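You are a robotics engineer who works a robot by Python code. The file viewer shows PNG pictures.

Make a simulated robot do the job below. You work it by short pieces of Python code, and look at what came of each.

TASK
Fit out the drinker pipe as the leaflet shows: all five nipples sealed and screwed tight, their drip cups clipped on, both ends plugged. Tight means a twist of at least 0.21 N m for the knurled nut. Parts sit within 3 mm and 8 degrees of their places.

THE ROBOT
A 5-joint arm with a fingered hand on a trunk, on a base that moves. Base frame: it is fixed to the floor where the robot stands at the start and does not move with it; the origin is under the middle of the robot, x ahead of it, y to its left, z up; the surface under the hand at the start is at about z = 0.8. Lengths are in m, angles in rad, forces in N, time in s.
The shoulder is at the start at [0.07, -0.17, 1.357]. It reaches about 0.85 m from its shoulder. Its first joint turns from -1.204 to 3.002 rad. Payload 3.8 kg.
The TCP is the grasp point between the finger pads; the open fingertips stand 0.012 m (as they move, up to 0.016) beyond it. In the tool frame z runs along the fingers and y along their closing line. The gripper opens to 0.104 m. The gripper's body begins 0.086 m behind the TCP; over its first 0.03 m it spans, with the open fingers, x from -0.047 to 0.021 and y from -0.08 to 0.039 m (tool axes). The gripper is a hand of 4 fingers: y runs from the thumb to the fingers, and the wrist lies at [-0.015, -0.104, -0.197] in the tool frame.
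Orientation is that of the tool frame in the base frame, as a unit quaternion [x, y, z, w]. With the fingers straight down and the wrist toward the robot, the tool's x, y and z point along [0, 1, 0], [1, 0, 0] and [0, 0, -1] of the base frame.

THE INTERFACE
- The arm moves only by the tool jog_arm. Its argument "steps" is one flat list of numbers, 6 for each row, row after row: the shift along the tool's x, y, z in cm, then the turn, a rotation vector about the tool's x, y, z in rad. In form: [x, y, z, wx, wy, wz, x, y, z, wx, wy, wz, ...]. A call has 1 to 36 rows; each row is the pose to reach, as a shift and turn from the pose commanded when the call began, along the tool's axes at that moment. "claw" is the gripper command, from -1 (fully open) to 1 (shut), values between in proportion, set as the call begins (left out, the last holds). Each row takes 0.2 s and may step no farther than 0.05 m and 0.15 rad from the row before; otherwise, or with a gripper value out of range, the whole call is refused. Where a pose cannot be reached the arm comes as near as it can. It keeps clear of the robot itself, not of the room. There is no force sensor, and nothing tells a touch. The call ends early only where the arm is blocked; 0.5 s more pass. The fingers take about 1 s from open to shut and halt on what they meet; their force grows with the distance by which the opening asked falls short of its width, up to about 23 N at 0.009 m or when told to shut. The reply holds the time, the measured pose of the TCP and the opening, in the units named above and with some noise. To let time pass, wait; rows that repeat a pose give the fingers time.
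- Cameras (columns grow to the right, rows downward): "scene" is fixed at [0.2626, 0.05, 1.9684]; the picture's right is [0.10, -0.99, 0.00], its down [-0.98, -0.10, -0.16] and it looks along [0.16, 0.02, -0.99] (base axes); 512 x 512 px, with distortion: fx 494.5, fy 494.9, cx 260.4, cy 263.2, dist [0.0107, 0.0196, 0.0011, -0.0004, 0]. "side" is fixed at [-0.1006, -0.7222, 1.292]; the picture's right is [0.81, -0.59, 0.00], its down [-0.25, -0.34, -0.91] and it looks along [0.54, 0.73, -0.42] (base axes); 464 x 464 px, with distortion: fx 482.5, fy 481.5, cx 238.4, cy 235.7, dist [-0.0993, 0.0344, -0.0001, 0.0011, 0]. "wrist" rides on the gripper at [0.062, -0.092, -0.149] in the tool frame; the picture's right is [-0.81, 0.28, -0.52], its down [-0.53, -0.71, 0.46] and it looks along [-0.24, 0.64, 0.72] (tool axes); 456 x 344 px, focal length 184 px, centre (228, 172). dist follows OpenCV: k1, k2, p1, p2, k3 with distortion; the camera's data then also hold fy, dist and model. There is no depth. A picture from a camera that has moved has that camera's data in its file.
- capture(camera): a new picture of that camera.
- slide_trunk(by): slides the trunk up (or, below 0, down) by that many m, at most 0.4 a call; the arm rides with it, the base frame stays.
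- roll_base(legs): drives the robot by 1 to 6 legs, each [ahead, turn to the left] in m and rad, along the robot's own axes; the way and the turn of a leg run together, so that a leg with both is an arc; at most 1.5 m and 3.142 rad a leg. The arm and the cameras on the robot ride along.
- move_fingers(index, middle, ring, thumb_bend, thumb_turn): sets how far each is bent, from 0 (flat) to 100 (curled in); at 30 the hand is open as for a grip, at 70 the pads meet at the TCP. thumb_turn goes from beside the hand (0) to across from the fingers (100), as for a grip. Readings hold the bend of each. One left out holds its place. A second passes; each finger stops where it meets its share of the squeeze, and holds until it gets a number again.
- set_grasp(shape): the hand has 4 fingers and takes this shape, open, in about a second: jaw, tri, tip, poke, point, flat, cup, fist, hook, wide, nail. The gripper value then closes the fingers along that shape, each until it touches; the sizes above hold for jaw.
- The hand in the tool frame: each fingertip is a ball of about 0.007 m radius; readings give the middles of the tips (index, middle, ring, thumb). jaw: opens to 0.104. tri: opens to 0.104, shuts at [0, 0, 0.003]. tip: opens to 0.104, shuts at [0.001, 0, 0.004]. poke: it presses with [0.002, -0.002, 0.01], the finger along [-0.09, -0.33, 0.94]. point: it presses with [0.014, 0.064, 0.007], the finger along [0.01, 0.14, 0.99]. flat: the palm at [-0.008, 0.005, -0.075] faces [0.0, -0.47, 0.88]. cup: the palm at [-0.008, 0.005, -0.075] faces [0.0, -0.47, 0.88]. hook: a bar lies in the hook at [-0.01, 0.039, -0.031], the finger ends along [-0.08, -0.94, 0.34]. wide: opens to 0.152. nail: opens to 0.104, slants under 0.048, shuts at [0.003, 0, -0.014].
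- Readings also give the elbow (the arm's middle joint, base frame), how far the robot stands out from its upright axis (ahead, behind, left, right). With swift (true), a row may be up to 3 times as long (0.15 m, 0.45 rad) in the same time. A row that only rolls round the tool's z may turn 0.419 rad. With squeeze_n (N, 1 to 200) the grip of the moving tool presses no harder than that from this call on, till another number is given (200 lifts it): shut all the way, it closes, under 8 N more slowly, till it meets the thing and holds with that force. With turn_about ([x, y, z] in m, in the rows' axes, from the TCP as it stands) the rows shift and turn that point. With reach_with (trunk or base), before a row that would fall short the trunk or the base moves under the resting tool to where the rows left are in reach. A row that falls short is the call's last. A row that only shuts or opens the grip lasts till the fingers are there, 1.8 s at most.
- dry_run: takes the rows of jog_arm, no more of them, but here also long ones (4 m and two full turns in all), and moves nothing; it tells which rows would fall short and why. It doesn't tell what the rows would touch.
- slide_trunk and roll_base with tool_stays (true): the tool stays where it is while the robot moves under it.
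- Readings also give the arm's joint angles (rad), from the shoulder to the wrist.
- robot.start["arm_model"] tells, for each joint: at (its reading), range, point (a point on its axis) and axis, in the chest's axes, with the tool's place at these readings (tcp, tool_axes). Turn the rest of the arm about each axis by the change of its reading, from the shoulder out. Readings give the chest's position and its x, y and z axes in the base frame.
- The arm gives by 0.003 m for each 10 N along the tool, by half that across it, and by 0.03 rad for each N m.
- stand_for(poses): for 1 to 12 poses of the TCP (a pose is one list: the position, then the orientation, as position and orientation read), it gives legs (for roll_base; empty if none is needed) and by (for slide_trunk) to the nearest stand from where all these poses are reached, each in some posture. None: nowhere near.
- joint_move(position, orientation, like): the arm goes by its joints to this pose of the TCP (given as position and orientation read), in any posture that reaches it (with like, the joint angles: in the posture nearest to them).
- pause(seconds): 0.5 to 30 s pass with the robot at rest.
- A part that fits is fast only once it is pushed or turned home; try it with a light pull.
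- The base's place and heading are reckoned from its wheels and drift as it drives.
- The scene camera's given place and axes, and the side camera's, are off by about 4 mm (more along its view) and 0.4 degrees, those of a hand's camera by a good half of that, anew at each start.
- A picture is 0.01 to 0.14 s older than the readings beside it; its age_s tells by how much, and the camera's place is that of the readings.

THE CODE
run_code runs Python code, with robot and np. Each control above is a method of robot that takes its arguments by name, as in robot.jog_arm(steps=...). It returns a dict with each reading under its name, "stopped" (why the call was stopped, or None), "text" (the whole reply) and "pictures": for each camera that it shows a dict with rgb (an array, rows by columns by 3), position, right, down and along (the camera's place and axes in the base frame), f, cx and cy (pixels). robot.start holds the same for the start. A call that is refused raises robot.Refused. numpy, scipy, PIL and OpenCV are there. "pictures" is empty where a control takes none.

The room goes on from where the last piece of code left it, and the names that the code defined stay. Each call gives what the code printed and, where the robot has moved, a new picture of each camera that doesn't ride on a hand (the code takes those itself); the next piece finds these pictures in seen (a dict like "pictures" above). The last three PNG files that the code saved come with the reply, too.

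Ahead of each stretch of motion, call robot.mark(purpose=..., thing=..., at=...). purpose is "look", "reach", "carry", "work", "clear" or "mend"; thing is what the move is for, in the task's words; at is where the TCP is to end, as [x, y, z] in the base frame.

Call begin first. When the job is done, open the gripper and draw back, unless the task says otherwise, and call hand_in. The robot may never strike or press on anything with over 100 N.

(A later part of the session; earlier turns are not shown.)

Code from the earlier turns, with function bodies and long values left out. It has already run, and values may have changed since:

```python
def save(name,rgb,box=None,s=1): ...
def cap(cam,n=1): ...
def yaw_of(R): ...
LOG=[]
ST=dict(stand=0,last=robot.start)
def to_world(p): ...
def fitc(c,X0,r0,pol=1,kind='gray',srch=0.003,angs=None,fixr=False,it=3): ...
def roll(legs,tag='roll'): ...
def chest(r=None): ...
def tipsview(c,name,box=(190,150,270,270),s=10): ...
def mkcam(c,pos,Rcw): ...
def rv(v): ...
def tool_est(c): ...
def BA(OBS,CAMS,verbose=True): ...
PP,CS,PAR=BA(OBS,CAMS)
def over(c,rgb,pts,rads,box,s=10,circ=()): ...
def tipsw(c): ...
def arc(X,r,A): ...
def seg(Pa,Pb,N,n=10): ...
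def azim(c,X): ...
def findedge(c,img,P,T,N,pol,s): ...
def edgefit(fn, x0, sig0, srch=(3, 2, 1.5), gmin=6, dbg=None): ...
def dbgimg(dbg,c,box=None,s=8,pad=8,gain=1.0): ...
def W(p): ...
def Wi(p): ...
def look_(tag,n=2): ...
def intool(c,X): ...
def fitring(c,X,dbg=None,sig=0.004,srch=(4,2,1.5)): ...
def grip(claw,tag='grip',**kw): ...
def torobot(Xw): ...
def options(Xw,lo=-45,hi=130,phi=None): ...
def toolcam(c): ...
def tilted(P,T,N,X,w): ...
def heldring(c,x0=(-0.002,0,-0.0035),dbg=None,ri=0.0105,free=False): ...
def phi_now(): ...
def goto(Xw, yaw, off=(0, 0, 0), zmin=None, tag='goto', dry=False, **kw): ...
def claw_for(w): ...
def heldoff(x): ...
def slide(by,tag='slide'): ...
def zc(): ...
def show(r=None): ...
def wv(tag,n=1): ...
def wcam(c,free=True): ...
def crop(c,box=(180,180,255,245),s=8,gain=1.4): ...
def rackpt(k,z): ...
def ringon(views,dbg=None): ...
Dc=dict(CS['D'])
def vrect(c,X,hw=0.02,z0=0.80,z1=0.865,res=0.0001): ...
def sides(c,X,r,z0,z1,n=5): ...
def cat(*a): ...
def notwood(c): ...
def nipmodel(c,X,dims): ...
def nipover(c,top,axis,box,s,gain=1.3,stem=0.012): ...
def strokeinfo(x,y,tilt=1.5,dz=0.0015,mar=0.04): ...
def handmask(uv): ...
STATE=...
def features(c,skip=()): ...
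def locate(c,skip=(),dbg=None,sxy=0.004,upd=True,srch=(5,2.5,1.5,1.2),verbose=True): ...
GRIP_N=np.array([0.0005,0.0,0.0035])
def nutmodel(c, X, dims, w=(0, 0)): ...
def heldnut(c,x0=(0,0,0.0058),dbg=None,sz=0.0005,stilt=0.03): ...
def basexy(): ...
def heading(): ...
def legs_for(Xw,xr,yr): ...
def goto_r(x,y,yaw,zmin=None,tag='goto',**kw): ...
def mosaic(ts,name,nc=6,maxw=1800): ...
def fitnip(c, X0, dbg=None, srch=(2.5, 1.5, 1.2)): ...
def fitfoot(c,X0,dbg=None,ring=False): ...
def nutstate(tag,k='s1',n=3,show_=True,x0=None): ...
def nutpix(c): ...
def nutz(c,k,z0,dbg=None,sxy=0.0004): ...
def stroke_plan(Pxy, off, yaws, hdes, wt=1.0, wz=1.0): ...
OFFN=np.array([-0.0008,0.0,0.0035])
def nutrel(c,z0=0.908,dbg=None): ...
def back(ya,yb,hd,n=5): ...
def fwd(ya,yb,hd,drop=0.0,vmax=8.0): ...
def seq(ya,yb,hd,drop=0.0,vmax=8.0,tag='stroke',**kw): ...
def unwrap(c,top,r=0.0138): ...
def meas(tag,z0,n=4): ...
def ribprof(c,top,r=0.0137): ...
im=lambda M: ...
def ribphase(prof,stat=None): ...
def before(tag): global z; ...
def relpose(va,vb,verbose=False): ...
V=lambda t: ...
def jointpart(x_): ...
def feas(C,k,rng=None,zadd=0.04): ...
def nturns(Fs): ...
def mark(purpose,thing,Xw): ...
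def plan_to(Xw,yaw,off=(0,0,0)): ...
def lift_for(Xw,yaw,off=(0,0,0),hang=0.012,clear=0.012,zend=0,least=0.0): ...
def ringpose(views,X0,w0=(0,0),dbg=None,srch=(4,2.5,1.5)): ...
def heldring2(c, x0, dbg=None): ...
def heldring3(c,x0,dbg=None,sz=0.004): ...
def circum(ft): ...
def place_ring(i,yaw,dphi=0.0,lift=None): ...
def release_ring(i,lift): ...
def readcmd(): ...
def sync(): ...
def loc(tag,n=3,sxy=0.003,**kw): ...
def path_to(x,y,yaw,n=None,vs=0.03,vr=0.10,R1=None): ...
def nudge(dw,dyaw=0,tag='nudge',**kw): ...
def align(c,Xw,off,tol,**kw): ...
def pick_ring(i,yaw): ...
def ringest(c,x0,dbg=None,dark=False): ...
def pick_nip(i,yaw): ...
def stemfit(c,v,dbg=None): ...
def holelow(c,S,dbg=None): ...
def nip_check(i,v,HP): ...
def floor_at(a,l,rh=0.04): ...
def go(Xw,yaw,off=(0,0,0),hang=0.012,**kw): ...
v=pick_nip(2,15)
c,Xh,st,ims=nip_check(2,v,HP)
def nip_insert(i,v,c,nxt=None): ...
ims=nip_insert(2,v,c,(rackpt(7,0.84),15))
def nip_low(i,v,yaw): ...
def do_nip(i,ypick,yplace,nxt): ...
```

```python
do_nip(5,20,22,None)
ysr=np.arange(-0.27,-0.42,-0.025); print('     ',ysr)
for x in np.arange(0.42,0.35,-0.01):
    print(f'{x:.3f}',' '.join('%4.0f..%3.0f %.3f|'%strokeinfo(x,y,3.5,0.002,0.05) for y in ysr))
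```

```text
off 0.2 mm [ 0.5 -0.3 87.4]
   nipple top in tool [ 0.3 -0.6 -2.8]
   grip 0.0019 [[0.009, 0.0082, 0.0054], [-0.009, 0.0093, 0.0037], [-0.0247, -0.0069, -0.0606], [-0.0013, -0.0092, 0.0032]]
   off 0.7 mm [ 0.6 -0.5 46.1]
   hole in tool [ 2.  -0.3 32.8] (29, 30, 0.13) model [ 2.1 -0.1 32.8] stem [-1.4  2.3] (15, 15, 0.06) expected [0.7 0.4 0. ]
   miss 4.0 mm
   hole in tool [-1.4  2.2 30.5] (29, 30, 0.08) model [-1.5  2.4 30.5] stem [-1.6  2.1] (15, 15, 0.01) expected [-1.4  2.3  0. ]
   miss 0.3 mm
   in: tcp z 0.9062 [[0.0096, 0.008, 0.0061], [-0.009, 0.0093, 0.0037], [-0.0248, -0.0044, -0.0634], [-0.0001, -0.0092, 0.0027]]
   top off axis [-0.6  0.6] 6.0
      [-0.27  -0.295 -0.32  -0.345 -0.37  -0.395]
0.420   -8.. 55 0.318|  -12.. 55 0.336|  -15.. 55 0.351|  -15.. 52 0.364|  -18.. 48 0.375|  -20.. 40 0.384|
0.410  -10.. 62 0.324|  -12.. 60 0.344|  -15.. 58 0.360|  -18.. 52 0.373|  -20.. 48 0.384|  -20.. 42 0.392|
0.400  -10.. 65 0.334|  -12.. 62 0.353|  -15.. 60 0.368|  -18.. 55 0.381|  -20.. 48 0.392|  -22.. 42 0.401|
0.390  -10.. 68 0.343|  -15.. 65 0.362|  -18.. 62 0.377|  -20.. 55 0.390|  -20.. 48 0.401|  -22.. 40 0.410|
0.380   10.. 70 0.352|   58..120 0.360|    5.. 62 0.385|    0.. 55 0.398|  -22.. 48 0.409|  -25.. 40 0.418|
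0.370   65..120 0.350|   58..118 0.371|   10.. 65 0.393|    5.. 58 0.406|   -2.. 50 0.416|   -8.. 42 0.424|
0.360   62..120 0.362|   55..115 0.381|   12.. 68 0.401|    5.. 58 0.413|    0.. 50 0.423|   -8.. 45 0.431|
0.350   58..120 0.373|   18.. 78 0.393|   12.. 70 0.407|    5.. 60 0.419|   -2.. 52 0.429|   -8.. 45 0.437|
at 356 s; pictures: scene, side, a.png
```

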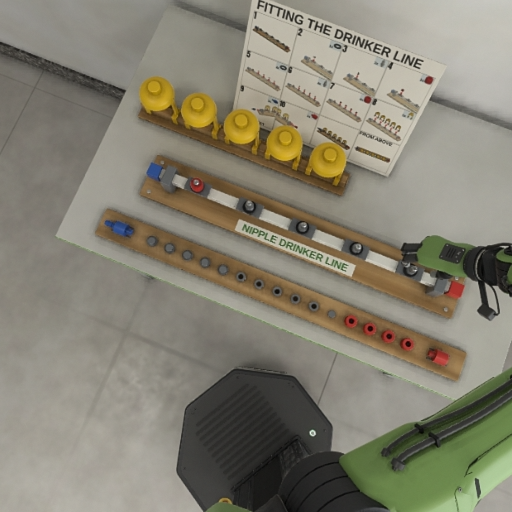

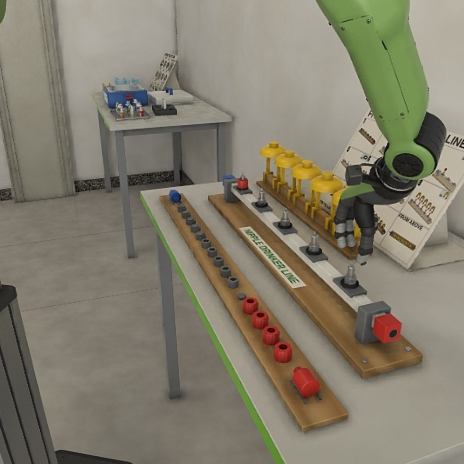

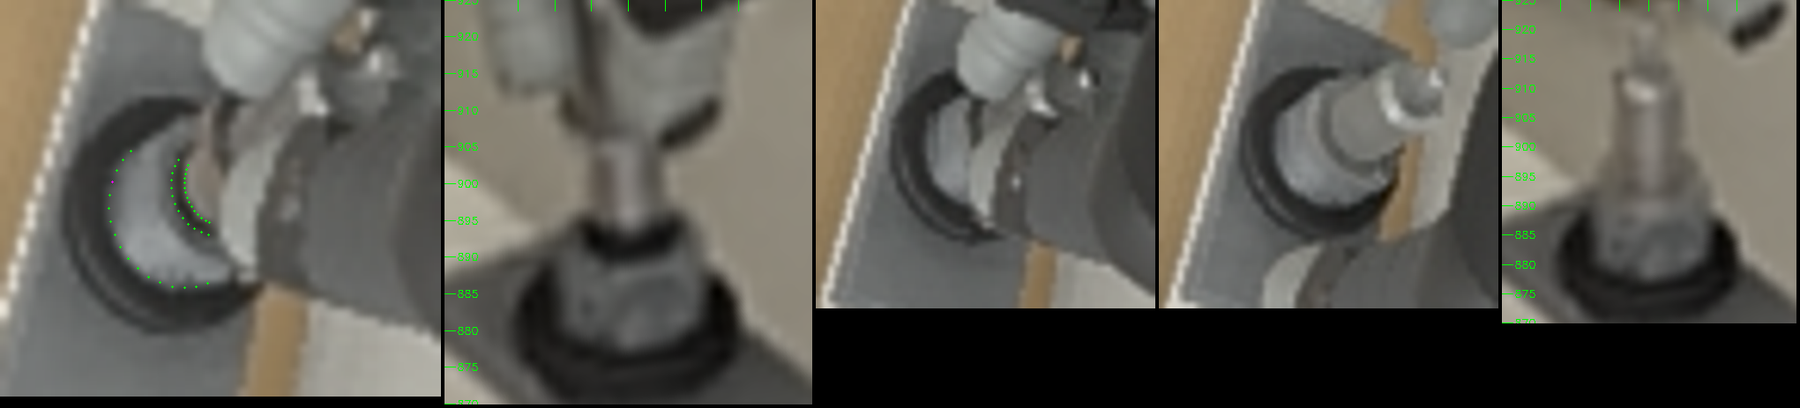

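```python
import inspect
i0=[i for i,l in enumerate(LOG) if l['tag'] in('stroke','back')]
for l in LOG[i0[0]-10:i0[0]+14]+LOG[i0[-1]-8:i0[-1]+4]:
    print(l['tag'],l['time'],l['grip_width'],'yaw %.1f'%np.degrees(yaw_of(l['cmd'][1])),np.round(l['cmd'][0],4),'z',l['position'][2] if 'position' in l else '',l['bend'])
print(ST['last'])
Dc['rgb']=cap('side',6)['rgb']; S_=cap('scene',4)
save('a.png',Dc['rgb'],None,3); save('b.png',S_['rgb'],None,3)
```

```text
slide 51.1 0.0229 yaw 10.0 [ 0.2494 -0.3164 -0.4792] z 0.8746 [63.0, 62.0, 100.0, 60.0, 100.0]
goto 53.2 0.0229 yaw 45.0 [ 0.405  -0.335  -0.3706] z 0.9823 [63.0, 62.0, 100.0, 60.0, 100.0]
roll 56.1 0.0228 yaw 45.0 [ 0.405  -0.335  -0.3706] z 0.9824 [63.0, 62.0, 100.0, 60.0, 100.0]
nudge 56.8 0.0228 yaw 45.0 [ 0.4051 -0.3406 -0.3727] z 0.9809 [63.0, 62.0, 100.0, 60.0, 100.0]
slide 57.8 0.0228 yaw 45.0 [ 0.4051 -0.3406 -0.3727] z 0.9583 [63.0, 62.0, 100.0, 60.0, 100.0]
nudge 58.3 0.022 yaw 45.0 [ 0.4074 -0.3411 -0.3707] z 0.9601 [63.0, 62.0, 100.0, 61.0, 100.0]
slide 59.3 0.0222 yaw 45.0 [ 0.4074 -0.3411 -0.3707] z 0.924 [63.0, 62.0, 100.0, 61.0, 100.0]
slide 60.3 0.0221 yaw 45.0 [ 0.4074 -0.3411 -0.3707] z 0.9039 [64.0, 63.0, 100.0, 61.0, 100.0]
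slide 61.0 0.0222 yaw 45.0 [ 0.4074 -0.3411 -0.3707] z 0.8998 [64.0, 63.0, 100.0, 62.0, 100.0]
slide 61.8 0.0218 yaw 45.0 [ 0.4074 -0.3411 -0.3707] z 0.9014 [63.0, 62.0, 100.0, 62.0, 100.0]
stroke 64.2 0.0219 yaw -12.0 [ 0.4081 -0.3409 -0.3738] z 0.8994 [64.0, 62.0, 100.0, 62.0, 100.0]
grip 65.4 0.0376 yaw -12.0 [ 0.4081 -0.3409 -0.3738] z 0.8993 [56.0, 56.0, 96.0, 56.0, 100.0]
back 67.8 0.0382 yaw 45.0 [ 0.4074 -0.341  -0.3727] z 0.8997 [56.0, 56.0, 95.0, 56.0, 100.0]
grip 69.1 0.0246 yaw 45.0 [ 0.4074 -0.341  -0.3727] z 0.8997 [62.0, 62.0, 98.0, 60.0, 100.0]
stroke 71.6 0.0217 yaw -12.0 [ 0.4082 -0.3409 -0.3747] z 0.8974 [62.0, 62.0, 100.0, 61.0, 100.0]
grip 72.9 0.0353 yaw -12.0 [ 0.4082 -0.3409 -0.3747] z 0.8981 [56.0, 56.0, 95.0, 57.0, 100.0]
back 75.4 0.0359 yaw 45.0 [ 0.4074 -0.341  -0.373 ] z 0.9003 [56.0, 56.0, 95.0, 57.0, 100.0]
stroke 78.2 0.0206 yaw -12.0 [ 0.4082 -0.3409 -0.3747] z 0.8984 [63.0, 63.0, 100.0, 62.0, 100.0]
back 81.6 0.038 yaw 45.0 [ 0.4074 -0.341  -0.373 ] z 0.8997 [56.0, 56.0, 95.0, 55.0, 100.0]
stroke 84.7 0.0227 yaw -12.0 [ 0.4082 -0.3409 -0.3747] z 0.8983 [63.0, 63.0, 100.0, 61.0, 100.0]
back 88.0 0.0357 yaw 45.0 [ 0.4074 -0.341  -0.373 ] z 0.8985 [56.0, 56.0, 95.0, 56.0, 100.0]
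stroke 91.4 0.0212 yaw -12.0 [ 0.4082 -0.3409 -0.3747] z 0.9002 [64.0, 62.0, 100.0, 61.0, 100.0]
back 94.9 0.0385 yaw 45.0 [ 0.4074 -0.341  -0.373 ] z 0.9009 [56.0, 57.0, 95.0, 54.0, 100.0]
stroke 97.8 0.0217 yaw -12.0 [ 0.4082 -0.3409 -0.3751] z 0.8985 [64.0, 62.0, 100.0, 61.0, 100.0]
stroke 195.3 0.0201 yaw 0.0 [ 0.4081 -0.3409 -0.3765] z 0.8963 [65.0, 60.0, 100.0, 62.0, 100.0]
back 198.4 0.0363 yaw 45.0 [ 0.4075 -0.3409 -0.3746] z 0.8976 [56.0, 56.0, 95.0, 57.0, 100.0]
stroke 201.3 0.02 yaw 0.0 [ 0.4081 -0.3409 -0.3765] z 0.8977 [65.0, 60.0, 100.0, 63.0, 100.0]
back 204.4 0.0374 yaw 45.0 [ 0.4075 -0.3409 -0.3746] z 0.8979 [56.0, 55.0, 95.0, 55.0, 100.0]
grip 205.7 0.0236 yaw 45.0 [ 0.4075 -0.3409 -0.3746] z 0.8976 [63.0, 61.0, 98.0, 62.0, 100.0]
slide 206.6 0.0191 yaw 45.0 [ 0.4075 -0.3409 -0.3746] z 0.9029 [62.0, 59.0, 100.0, 63.0, 100.0]
grip 208.1 0.044 yaw 45.0 [ 0.4075 -0.3409 -0.3746] z 0.9057 [53.0, 53.0, 95.0, 52.0, 100.0]
slide 209.0 0.0438 yaw 45.0 [ 0.4075 -0.3409 -0.3746] z 0.895 [53.0, 53.0, 95.0, 52.0, 100.0]
stroke 212.1 0.0151 yaw 15.0 [ 0.4078 -0.3409 -0.3765] z 0.8944 [66.0, 61.0, 100.0, 62.0, 100.0]
grip 213.6 0.0373 yaw 15.0 [ 0.4078 -0.3409 -0.3765] z 0.8938 [55.0, 55.0, 95.0, 56.0, 100.0]
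slide 214.9 0.0376 yaw 15.0 [ 0.4078 -0.3409 -0.3765] z 0.9475 [55.0, 55.0, 95.0, 56.0, 100.0]
roll 217.9 0.0376 yaw 15.0 [ 0.4078 -0.3409 -0.3765] z 0.9486 [55.0, 55.0, 95.0, 56.0, 100.0]
{'stopped': None, 'text': 'time: 356.2\nposition: [0.4651, -0.275, 0.9441]\norientation: [0.209, 0.978, 0.001, -0.002]\ngrip_width: 0.0438\nshape: tri\nbend: [53.0, 53.0, 95.0, 54.0, 100.0]\nfingertips: [[0.0086, 0.0283, 0.0041], [-0.0088, 0.0308, 0.0046], [-0.0249, -0.0067, -0.055], [-0.0002, -0.0298, 0.0027]]\njoint angles: [-1.035, 1.269, 0.0, 1.112, 0.0, 0.702, 0.946]\nelbow: [0.2728, -0.33, 1.3733]\ntrunk travel left (down, up): [-0.903, 0.037]\nrobot x, y, heading: [-0.0672, 0.0286, 0.765]\nstands out: [0.272, 0.272, 0.309, 0.693]\nchest position: [-0.0637, 0.0291, 1.4509]\nchest axes: [[0.7242, 0.6896, 0.0], [-0.6896, 0.7242, 0.0006], [0.0005, -0.0005, 1.0]]', 'time': 356.2, 'position': [0.4651, -0.275, 0.9441], 'orientation': [0.209, 0.978, 0.001, -0.002], 'grip_width': 0.0438, 'shape': 'tri', 'bend': [53.0, 53.0, 95.0, 54.0, 100.0], 'fingertips': [[0.0086, 0.0283, 0.0041], [-0.0088, 0.0308, 0.0046], [-0.0249, -0.0067, -0.055], [-0.0002, -0.0298, 0.0027]], 'joint angles': [-1.035, 1.269, 0.0, 1.112, 0.0, 0.702, 0.946], 'elbow': [0.2728, -0.33, 1.3733], 'trunk travel left (down, up)': [-0.903, 0.037], 'robot x, y, heading': [-0.0672, 0.0286, 0.765], 'stands out': [0.272, 0.272, 0.309, 0.693], 'chest position': [-0.0637, 0.0291, 1.4509], 'chest axes': [[0.7242, 0.6896, 0.0], [-0.6896, 0.7242, 0.0006], [0.0005, -0.0005, 1.0]], 'pictures': {}}
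at 356 s; pictures: a.png, b.png
```

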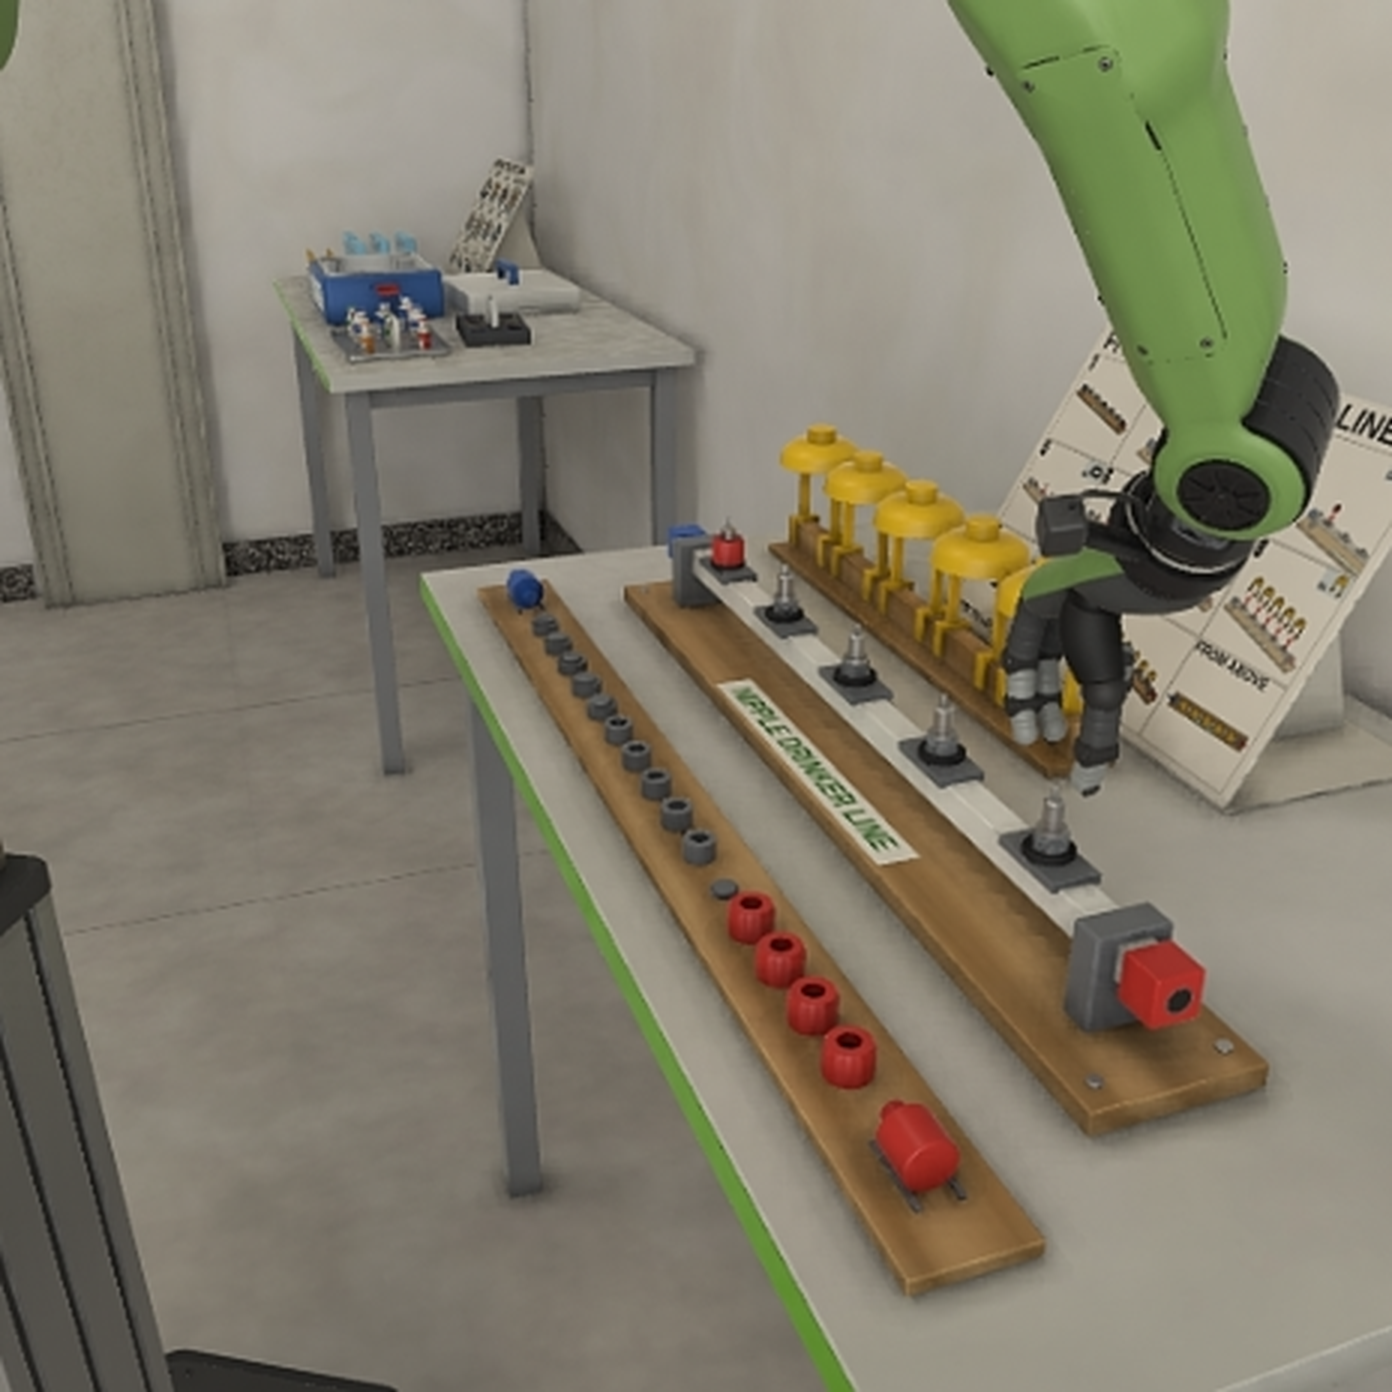

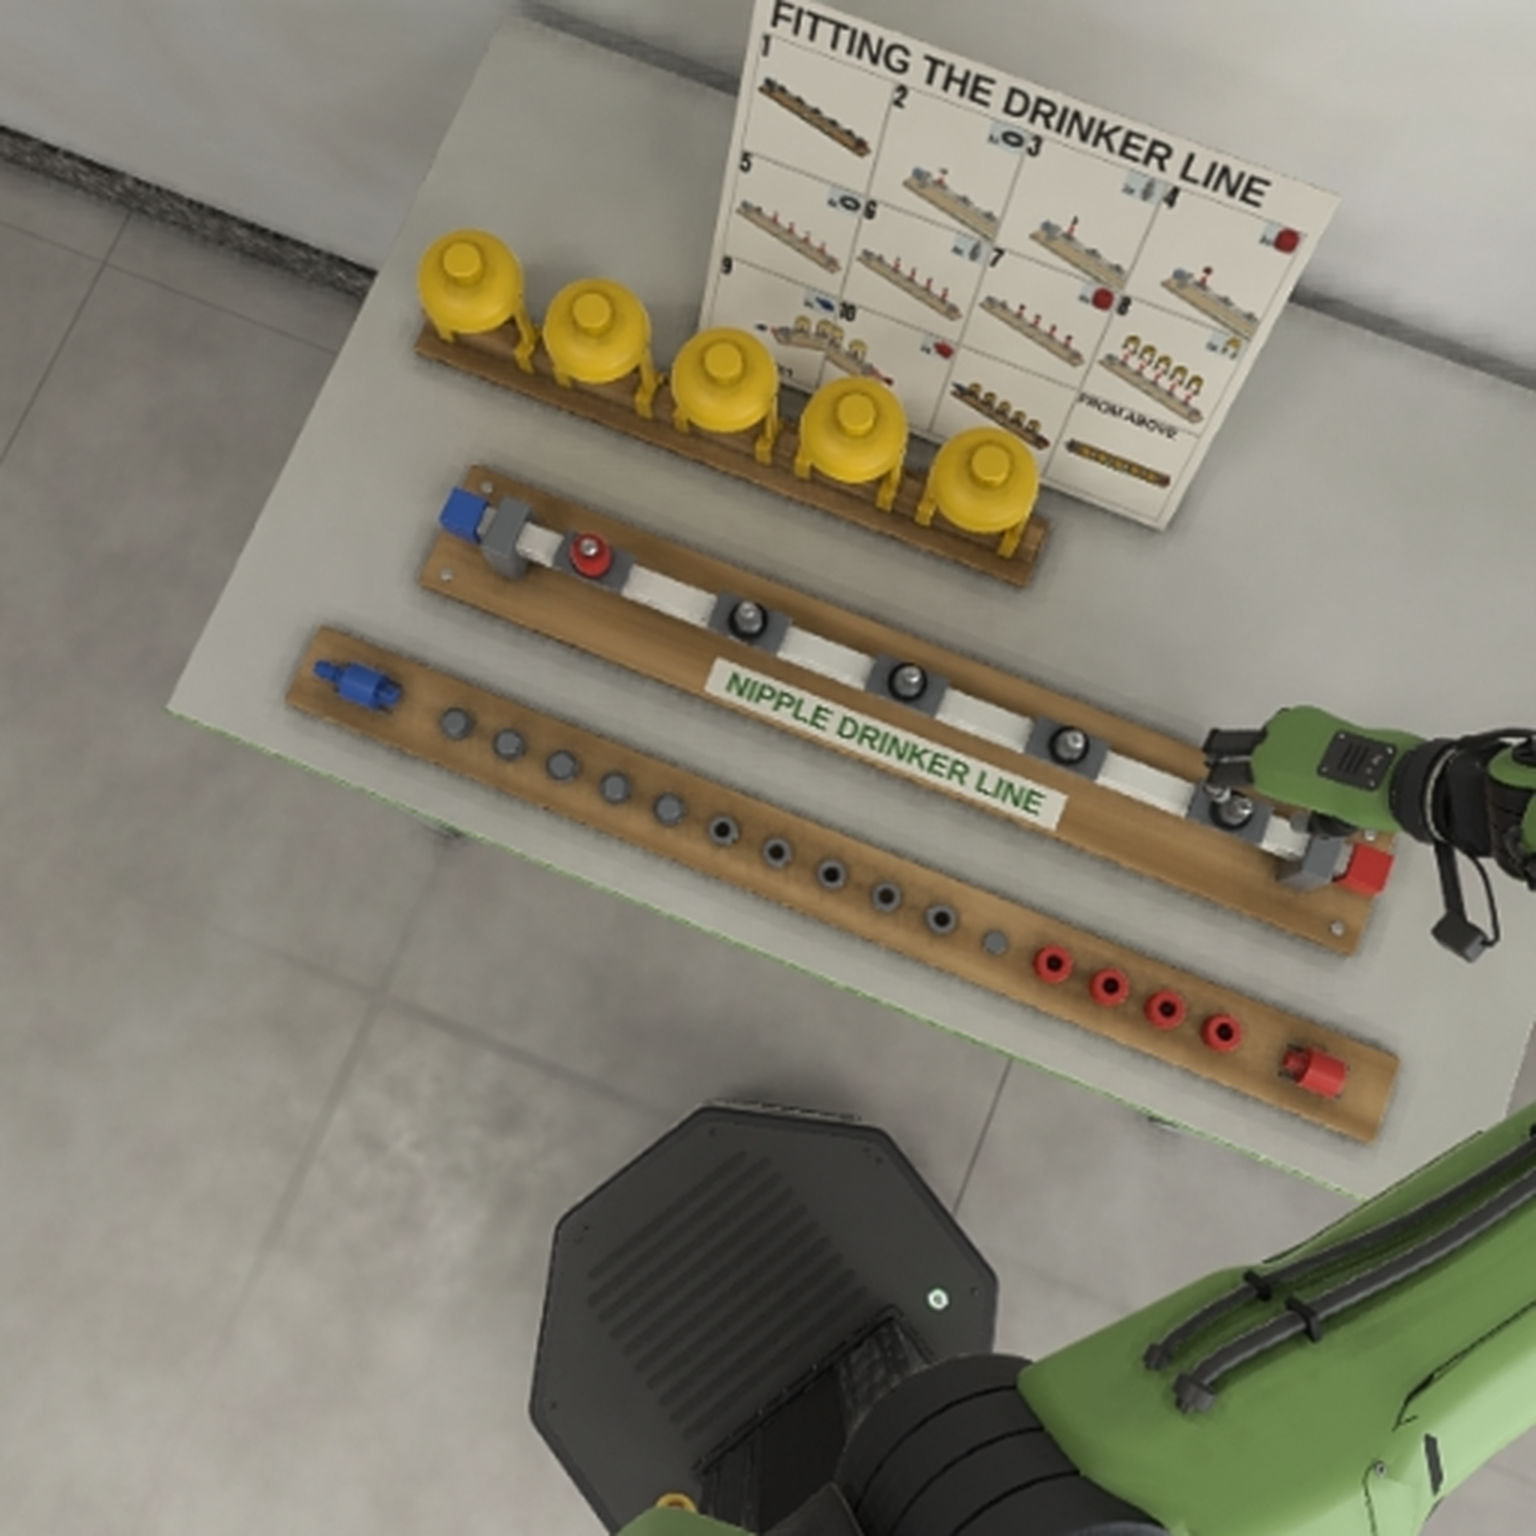

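```python
import time
options(PP['n2']); L=legs_for(PP['s2'],0.395,-0.31); print(L); options(PP['n2'],phi=L[0][1])
for xy in [(0.395,-0.31),(0.40,-0.31),(0.39,-0.31),(0.395,-0.305),(0.395,-0.315),(0.39,-0.30),(0.385,-0.30),(0.38,-0.29)]:
    ys=np.arange(-20,71,5.)
    best=None
    for hd in np.arange(0.355,0.39,0.001):
        o,X,m,t,e=stroke_plan(np.array(xy),OFFN,np.arange(-15,63,7.),hd+np.zeros(12))
        sc=max(t.max(),np.abs(e).max())
        if best is None or sc<best[0]: best=(sc,hd,m,t,e)
    print(xy,'hd %.3f'%best[1],'m',np.round(best[2][[0,-1]],2),round(best[2].min(),2),'t',np.round(best[3],1),'e',np.round(best[4],1))
```

```text
robot xy [ 0.167  -0.4166] phi 60 -25:0.780 -20:0.728 -15:0.673 -10:0.637 -5:0.613 0:0.596 5:0.582 10:0.571 15:0.561 20:0.553
[[0, np.float64(-0.1499273519842712)], [np.float64(0.17181037470775795), 0]]
robot xy [ 0.2274 -0.387 ] phi 51 -25:0.792 -20:0.707 -15:0.610 -10:0.575 -5:0.556 0:0.545 5:0.536 10:0.530 15:0.524 20:0.519 25:0.514 30:0.510
(0.395, -0.31) hd 0.370 m [0.09 0.24] 0.09 t [0.8 1.1 2.  1.9 0.9 0.6 1.7 1.1 1.4 0.2 1.5 3.2] e [ 0.1 -0.2 -0.5 -0.7 -0.4  0.4  1.9  3.5  1.9  0.2 -1.1 -1.8]
(0.4, -0.31) hd 0.366 m [0.11 0.25] 0.11 t [1.5 0.5 1.4 1.3 0.5 0.8 1.8 1.2 1.3 0.1 1.9 3.6] e [ 0.2 -0.1 -0.3 -0.5 -0.2  0.6  2.   3.3  1.6 -0.1 -1.2 -2. ]
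(0.39, -0.31) hd 0.375 m [0.08 0.23] 0.08 t [0.  2.  2.9 2.7 1.7 0.2 1.  0.8 0.9 0.1 1.7 3.3] e [-0.  -0.4 -0.7 -1.  -0.9 -0.1  1.2  2.6  1.6 -0.1 -1.3 -2. ]
(0.395, -0.305) hd 0.367 m [0.09 0.25] 0.09 t [1.1 1.  2.  2.  1.1 0.4 1.6 1.3 1.4 0.3 1.4 3.1] e [ 0.1 -0.2 -0.5 -0.7 -0.5  0.2  1.6  3.3  2.1  0.3 -1.  -1.8]
(0.395, -0.315) hd 0.373 m [0.09 0.23] 0.09 t [0.5 1.3 2.1 1.8 0.7 0.7 1.7 1.  1.3 0.  1.7 3.4] e [ 0.1 -0.2 -0.5 -0.7 -0.4  0.6  2.1  3.4  1.7 -0.  -1.2 -1.9]
(0.39, -0.3) hd 0.368 m [0.08 0.25] 0.08 t [0.7 1.5 2.6 2.6 1.7 0.2 1.2 1.5 1.3 0.7 0.9 2.6] e [ 0.1 -0.2 -0.6 -0.9 -0.8 -0.1  1.2  3.   2.6  0.7 -0.7 -1.6]
(0.385, -0.3) hd 0.372 m [0.07 0.24] 0.07 t [0.  2.2 3.2 3.2 2.1 0.5 1.1 1.5 1.2 0.9 0.6 2.3] e [-0.  -0.4 -0.8 -1.1 -1.1 -0.3  1.   2.9  3.   1.  -0.5 -1.5]
(0.38, -0.29) hd 0.369 m [0.05 0.24] 0.05 t [0.  2.3 3.6 3.8 2.8 1.1 0.7 1.8 0.6 1.5 0.2 1.4] e [ 0.  -0.4 -0.8 -1.2 -1.3 -0.7  0.6  2.4  4.   1.9  0.2 -1. ]
at 356 s; pictures: none, as the robot has not moved
```

```python
def ev(xy,ya,yb,wz,hs=np.arange(0.36,0.385,0.0005)):
    ys=np.linspace(ya,yb,14); best=None
    for hd in hs:
        o,X,m,t,e=stroke_plan(np.array(xy),OFFN,ys,hd+0*ys,1.0,wz)
        sc=max(t.max(),np.abs(e).max()*1.5)
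        if best is None or sc<best[0]: best=(sc,hd,m,t,e)
    print(xy,ya,yb,wz,'hd %.4f'%best[1],'m %.2f'%best[2].min(),'\n   t',np.round(best[3],1),'\n   e',np.round(best[4],1))
ev((0.408,-0.341),-12,45,1.0)
for wz in (0.6,0.35):
    ev((0.395,-0.31),-15,62,wz); ev((0.395,-0.31),-15,57,wz); ev((0.39,-0.31),-16,57,wz)
```

```text
(0.408, -0.341) -12 45 1.0 hd 0.3785 m 0.14 
   t [0.1 0.6 1.  1.  0.8 0.3 0.2 0.7 0.9 0.7 0.5 0.1 1.1 2.1] 
   e [ 0.  -0.1 -0.3 -0.4 -0.3 -0.2  0.2  0.7  1.2  1.3  0.7 -0.2 -1.  -1.6]
(0.395, -0.31) -15 62 0.6 hd 0.3700 m 0.09 
   t [0.8 0.9 1.9 2.2 1.7 0.7 0.9 2.5 3.5 3.2 1.5 0.4 2.2 3.8] 
   e [ 0.  -0.1 -0.2 -0.2 -0.3 -0.1  0.2  0.9  2.2  1.6  0.5 -0.1 -0.6 -0.8]
(0.395, -0.31) -15 57 0.6 hd 0.3715 m 0.09 
   t [0.6 1.1 2.1 2.6 2.5 1.8 0.6 0.7 1.9 1.5 1.3 0.2 1.8 3.3] 
   e [ 0.  -0.1 -0.2 -0.3 -0.3 -0.3 -0.2  0.2  0.9  1.9  0.7 -0.1 -0.6 -0.9]
(0.39, -0.31) -16 57 0.6 hd 0.3755 m 0.07 
   t [0.2 1.5 2.7 3.2 3.1 2.4 1.1 0.3 1.7 1.5 1.6 0.2 1.5 3. ] 
   e [ 0.  -0.1 -0.2 -0.3 -0.4 -0.4 -0.3  0.1  0.8  2.   0.9  0.1 -0.5 -0.8]
(0.395, -0.31) -15 62 0.35 hd 0.3700 m 0.09 
   t [0.8 0.9 1.9 2.2 1.8 0.7 1.  3.  3.9 4.4 1.8 0.5 2.5 4.1] 
   e [ 0.  -0.  -0.1 -0.1 -0.1 -0.   0.1  0.4  2.5  0.7  0.2 -0.  -0.2 -0.3]
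(0.395, -0.31) -15 57 0.35 hd 0.3715 m 0.09 
   t [0.6 1.1 2.2 2.6 2.5 1.9 0.7 0.9 2.6 3.3 1.9 0.2 2.1 3.7] 
   e [ 0.  -0.  -0.1 -0.1 -0.1 -0.1 -0.1  0.1  0.4  1.6  0.3 -0.  -0.2 -0.3]
(0.39, -0.31) -16 57 0.35 hd 0.3755 m 0.07 
   t [0.2 1.5 2.7 3.3 3.2 2.5 1.3 0.4 2.3 3.2 2.4 0.2 1.7 3.4] 
   e [ 0.  -0.  -0.1 -0.1 -0.1 -0.2 -0.1  0.   0.3  1.7  0.4  0.  -0.2 -0.3]
at 356 s; pictures: none, as the robot has not moved
```

```python
SPOT=(0.395,-0.31)
def reach_nut(i,yaw,turn):
    X=PP[f'n{i}'].copy(); mark('reach',f'nut {i}',X-[0,0,0.0055])
    if abs(turn)>1e-3: roll([[0,turn]])
    go(X,yaw,GRIP_N,claw=claw_for(0.040))
    if zc()>0.885: slide(0.866-zc())
    c=loc(f'over n{i}',4,sxy=0.005,srch=(6,3,1.5,1.2)); d=[]; Xt,r,e=fitc(c,X,0.0064,1,'R',srch=0.0015); print('   nut vs model',np.round((Xt-X)*1e3,1),round(r*1e3,1))
    X[:2]=0.5*(X+Xt)[:2]; z,_=align(c,X,GRIP_N,0.0013); slide(0.8265-z)
    c=loc(f'n{i} down',4,upd=False); x,sd,q=heldnut(c,intool(c,X)*[1,1,-1] if False else (0,0,0.0058),d)
    print('   nut in tool',np.round(intool(c,X)*1e3,1),'fit',np.round(x*1e3,1),q); show()
    return c,d
X=PP['n2'].copy(); mark('reach','nut 2',X-[0,0,0.0055])
roll([[0,L[0][1]]]); show()
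o,sd,P=plan_to(X,-5,GRIP_N); print(np.round(P,3))
```

```text
t 357.7 table [ 0.4918 -0.2215  0.946 ] zc 0.9469 dz -0.9 yaw_t 73.1 rad [0.004 0.002 0.004] w 0.0438 bend [53.0, 53.0, 95.0, 54.0, 100.0]
[[ 0.478 -0.202  0.931]
 [ 0.457 -0.172  0.914]
 [ 0.433 -0.137  0.901]
 [ 0.408 -0.103  0.895]
 [ 0.387 -0.073  0.896]
 [ 0.374 -0.054  0.898]]
at 358 s; pictures: scene, side
```

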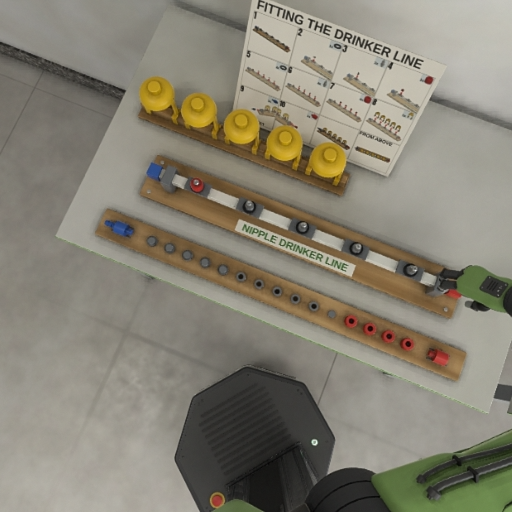

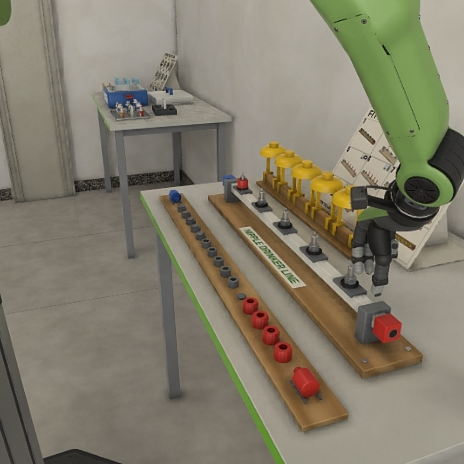

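```python
c=loc('after turn',4,sxy=0.005,srch=(6,3,1.5,1.2)); show()
c,d=reach_nut(2,-5,0)
mosaic([dbgimg(d,c,(180,180,260,250),10,gain=1.3)],'a.png')
```

```text
t 357.7 table [ 0.4929 -0.2206  0.946 ] zc 0.9470 dz -1.0 yaw_t 73.4 rad [0.004 0.002 0.004] w 0.0438 bend [53.0, 53.0, 95.0, 54.0, 100.0]
   nut vs model [0.2 0.1 0. ] 6.4
   off 0.5 mm [-0.1  0.3 31.5]
   nut in tool [ 0.2 -0.1 -5.4] fit [ -0.9   0.7   6.8 -15.4   3.6] (52, 63, 0.12)
t 361.6 table [ 0.373  -0.0534  0.8252] zc 0.8266 dz -1.4 yaw_t 46.5 rad [-0.003  0.001  0.005] w 0.0405 bend [54.0, 55.0, 95.0, 54.0, 100.0]
at 362 s; pictures: scene, side, a.png
```

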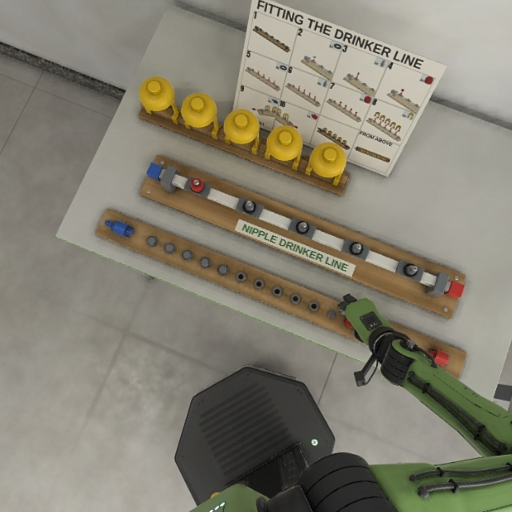

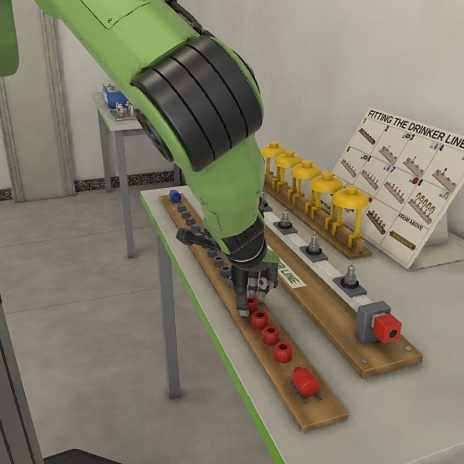

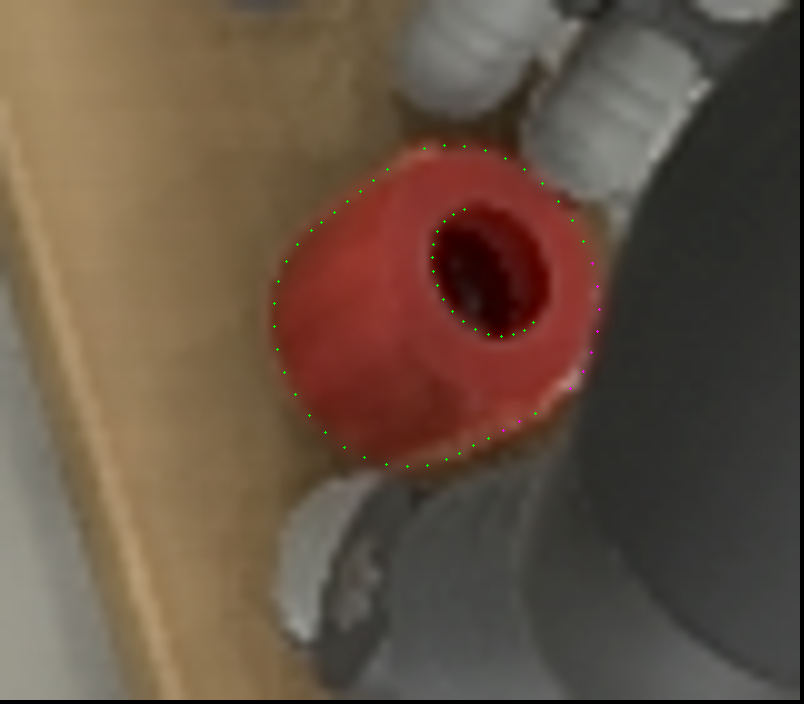

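```python
def spotw(): return W(to_world(np.array([SPOT[0],SPOT[1],-0.37])))
def take_nut(i,legs=None):
    grip(claw_for(0.019),squeeze_n=8); STATE[f'n{i}']='gone'; print('   grip',ST['last']['grip_width'],ST['last']['bend'])
    if not 0.019<ST['last']['grip_width']<0.027: raise RuntimeError('grip')
    S=PP[f's{i}']; mark('carry',f'nut {i}',np.r_[S[:2],0.900]); T=spotw()
    slide(lift_for(T,48,OFFN,hang=0.016,clear=0.010,least=0.025,zend=0.95)); go(T,48,OFFN,hang=0.016); show()
    c=look_(f'n{i} held',4); d=[]; x,sd,q=heldnut(c,(0,0,0.0063),d); print('   held',np.round(x*1e3,1),q)
    return c,d,x
c,d,x=take_nut(2)
c=loc('n2 carry',4); L=legs_for(PP['s2'],*SPOT); print(L)
mosaic([dbgimg(d,d[0][0],(180,180,260,250),10,gain=1.3)],'a.png')
```

```text
grip 0.0219 [62.0, 63.0, 98.0, 61.0, 100.0]
t 366.4 table [0.4155 0.1246 1.0366] zc 1.0387 dz -2.1 yaw_t 99.3 rad [0.003 0.    0.001] w 0.0216 bend [62.0, 63.0, 100.0, 61.0, 100.0]
   held [-0.4  0.3  6.5 -7.1 -0.7] (35, 63, 0.11)
[[0, np.float64(0.0028529238196217666)], [np.float64(0.17097633854143712), 0]]
at 366 s; pictures: scene, side, a.png
```

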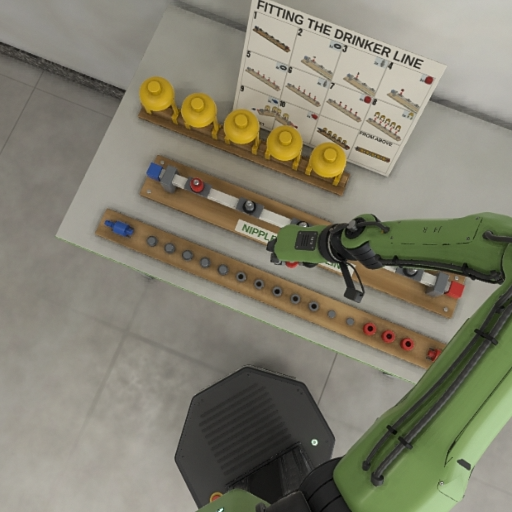

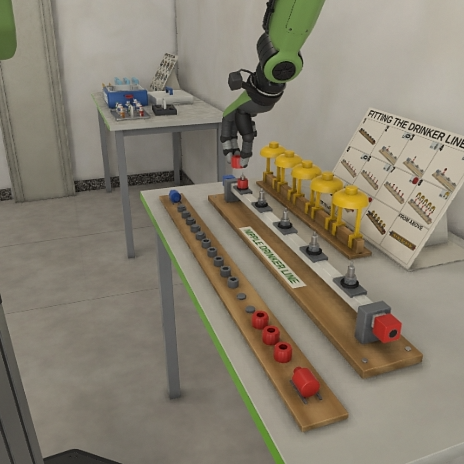

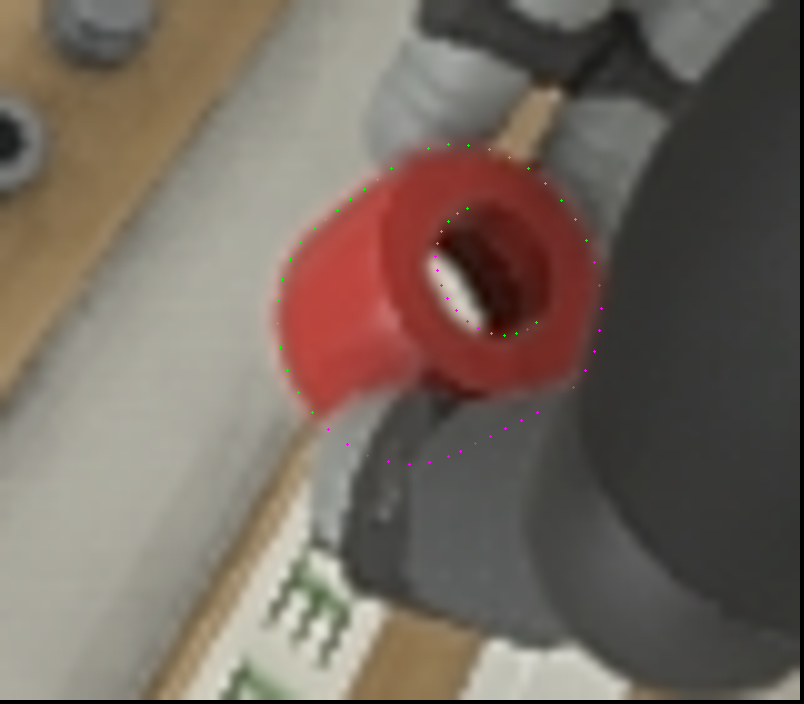

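```python
def nut_over(i,x,legs):
    S=PP[f's{i}']; off=np.array([x[1],x[0],0.0035])
    if legs: roll(legs)
    c=loc(f'n high s{i}',4,sxy=0.005,srch=(6,3,1.5,1.2)); p,R=c['tool']; print('   after roll',np.round(R.T@(S-p-R@off)*1e3,1))
    if np.linalg.norm((S-p)[:2])>0.02: raise RuntimeError('far')
    slide(0.9445-p[2]); return off
def nut_check(i,off):
    S=PP[f's{i}']; c=loc(f'n low s{i}',6,sxy=0.004); d1=[]; d2=[]; Xb,Xt,q=fitnip(c,S,d1); x,sd,q2=heldnut(c,(off[1],off[0],0.0064),d2); p,R=c['tool']
    off=np.array([x[1],x[0],0.0035]); Xh=0.5*S+0.25*(Xb+Xt); dd=Xh-(p+R@off)
    print('   z %.4f'%p[2],'model',np.round(intool(c,S)*1e3,1),'foot',np.round(intool(c,Xb)*1e3,1),'top',np.round(intool(c,Xt)*1e3,1),q,'nut',np.round(off*1e3,1),np.round(x[2:]*1e3,1),q2,'miss %.1f'%(np.linalg.norm(dd[:2])*1e3))
    return c,off,dd,dbgimg(d1+d2,c,(170,180,260,265),9,gain=1.3)
off=nut_over(2,x,[[L[1][0],L[0][1]*2]])
c,off,dd,im1=nut_check(2,off); mosaic([im1],'a.png'); show()
```

```text
after roll [ -1.5   0.2 142. ]
   z 0.9442 model [-1.5 -0.8 51.4] foot [-1.1 -1.2 51.4] top [-0.9 -1.  33.2] (16, 41, 0.09) nut [ 0.4 -0.6  3.5] [  6.6 -21.1  13.7] (36, 63, 0.15) miss 1.6
t 370.1 table [0.5219 0.2599 0.9427] zc 0.9442 dz -1.5 yaw_t 99.3 rad [ 0.006 -0.002 -0.001] w 0.0212 bend [62.0, 63.0, 100.0, 61.0, 100.0]
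at 370 s; pictures: scene, side, a.png
```

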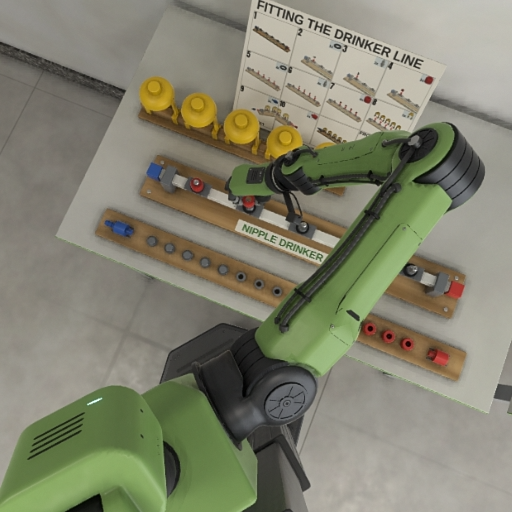

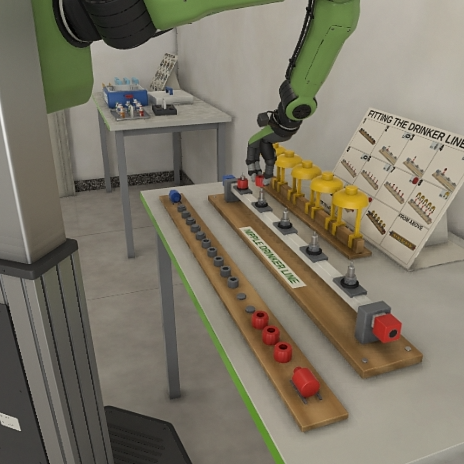

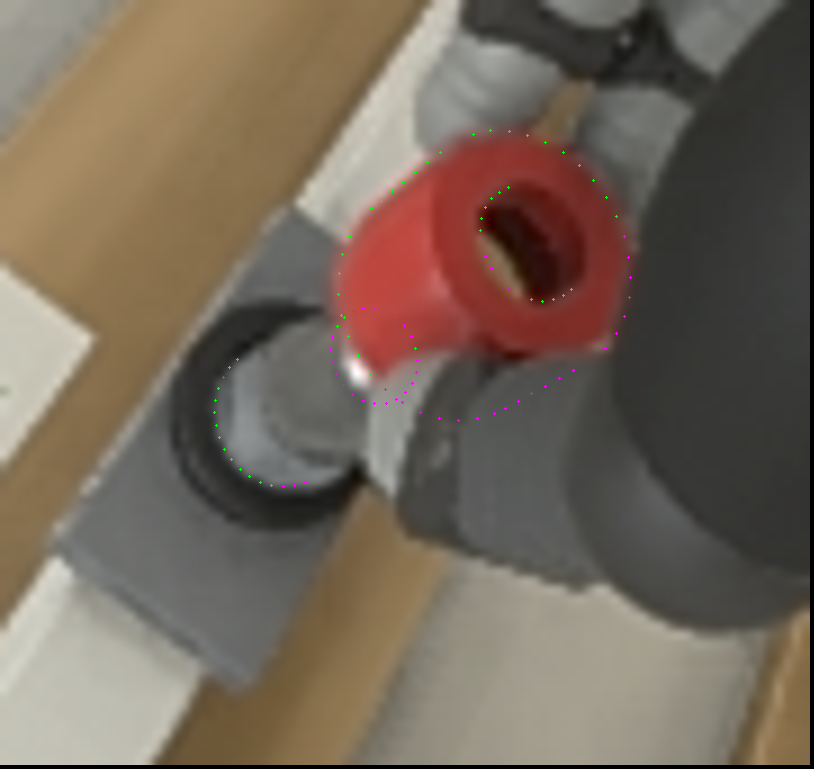

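```python
def nut_check(i,off):
    S=PP[f's{i}']; c=loc(f'n low s{i}',6,sxy=0.003); d1=[]; d2=[]; Xb,q=fitfoot(c,S,d1); x,sd,q2=heldnut(c,(off[1],off[0],0.0064),d2,stilt=0.015); p,R=c['tool']
    off=np.array([x[1],x[0],0.0035]); Xh=0.5*S+0.5*Xb; dd=Xh-(p+R@off)
    print('   z %.4f'%p[2],'model',np.round(intool(c,S)*1e3,1),'foot',np.round(intool(c,Xb)*1e3,1),q,'nut',np.round(off*1e3,1),np.round(x[2:]*1e3,1),q2,'miss %.1f'%(np.linalg.norm(dd[:2])*1e3),np.round(R.T@np.r_[dd[:2],0]*1e3,1))
    return c,off,dd,dbgimg(d1+d2,c,(170,180,260,265),9,gain=1.3)
nudge(dd); c,off,dd,im1=nut_check(2,off)
ims=[im1]
if np.linalg.norm(dd[:2])<0.0008:
    slide(0.9005-c['tool'][0][2]); OFFN=off.copy(); z,u,c=meas('n2 on',0.908,6); ims.append(crop(c,(170,180,260,265),9)); show()
mosaic(ims,'a.png')
```

```text
z 0.9441 model [-0.1 -0.2 51.4] foot [-0.4 -0.5 51.3] (10, 17, 0.07) nut [ 0.5 -0.8  3.5] [6.7 2.9 2.6] (38, 63, 0.14) miss 0.9 [-0.7  0.6  0. ]
at 371 s; pictures: scene, side, a.png
```

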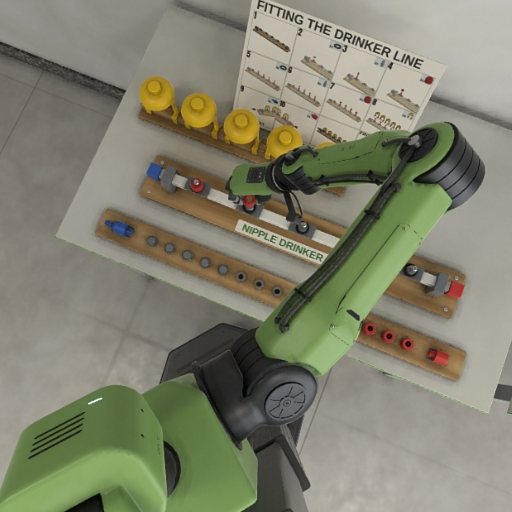

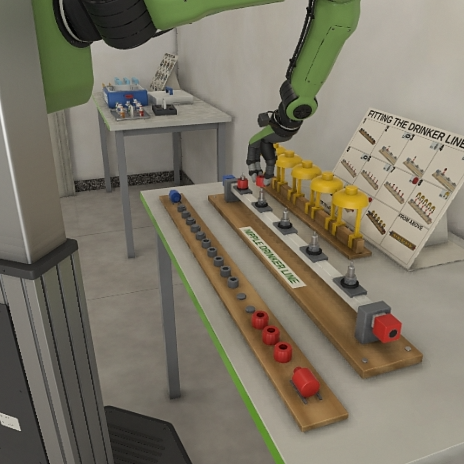

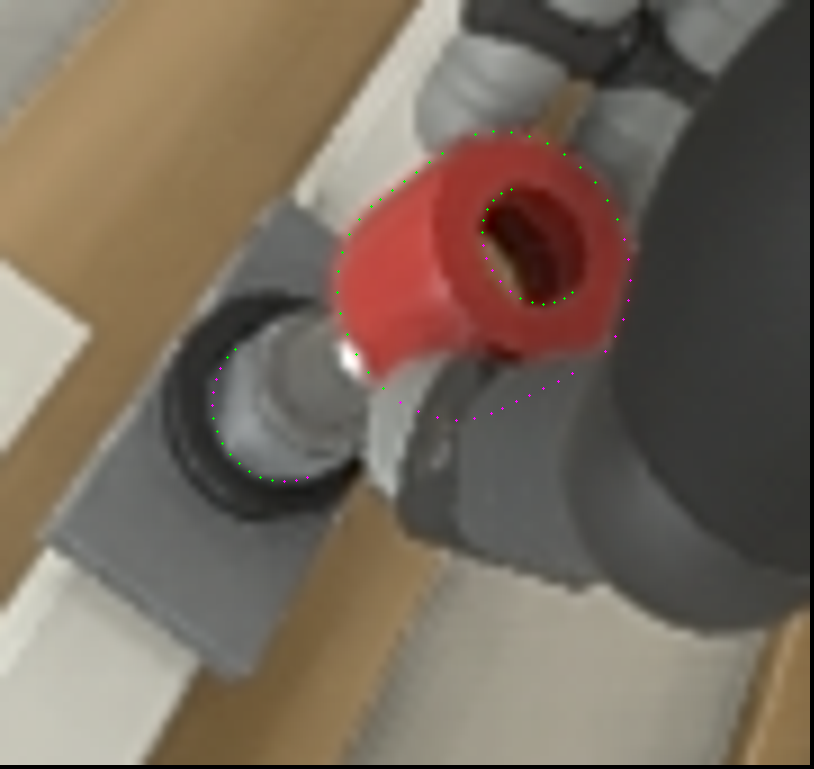

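```python
slide(0.9005-c['tool'][0][2]); OFFN=np.array([0.0,-0.0003,0.0035]); z,u,c=meas('n2 on',0.908,6); show()
Dc['rgb']=cap('side',12)['rgb']
mosaic([crop(c,(170,180,260,265),9),vrect(Dc,PP['s2'],0.025,0.87,0.925,0.0001)],'a.png')
```

```text
n2 on: top 908.75 in tool [ 0.5 -1.7 -7.9] w 0.0216 tips x [ 9.2 -9.1  0. ] y [ 15.9  15.7 -20. ] yawerr -0.003 t 372.2
t 372.2 table [0.525  0.2619 0.9018] zc 0.9006 dz 1.2 yaw_t 99.2 rad [ 0.003 -0.003 -0.003] w 0.0216 bend [63.0, 64.0, 100.0, 61.0, 100.0]
at 372 s; pictures: scene, side, a.png
```

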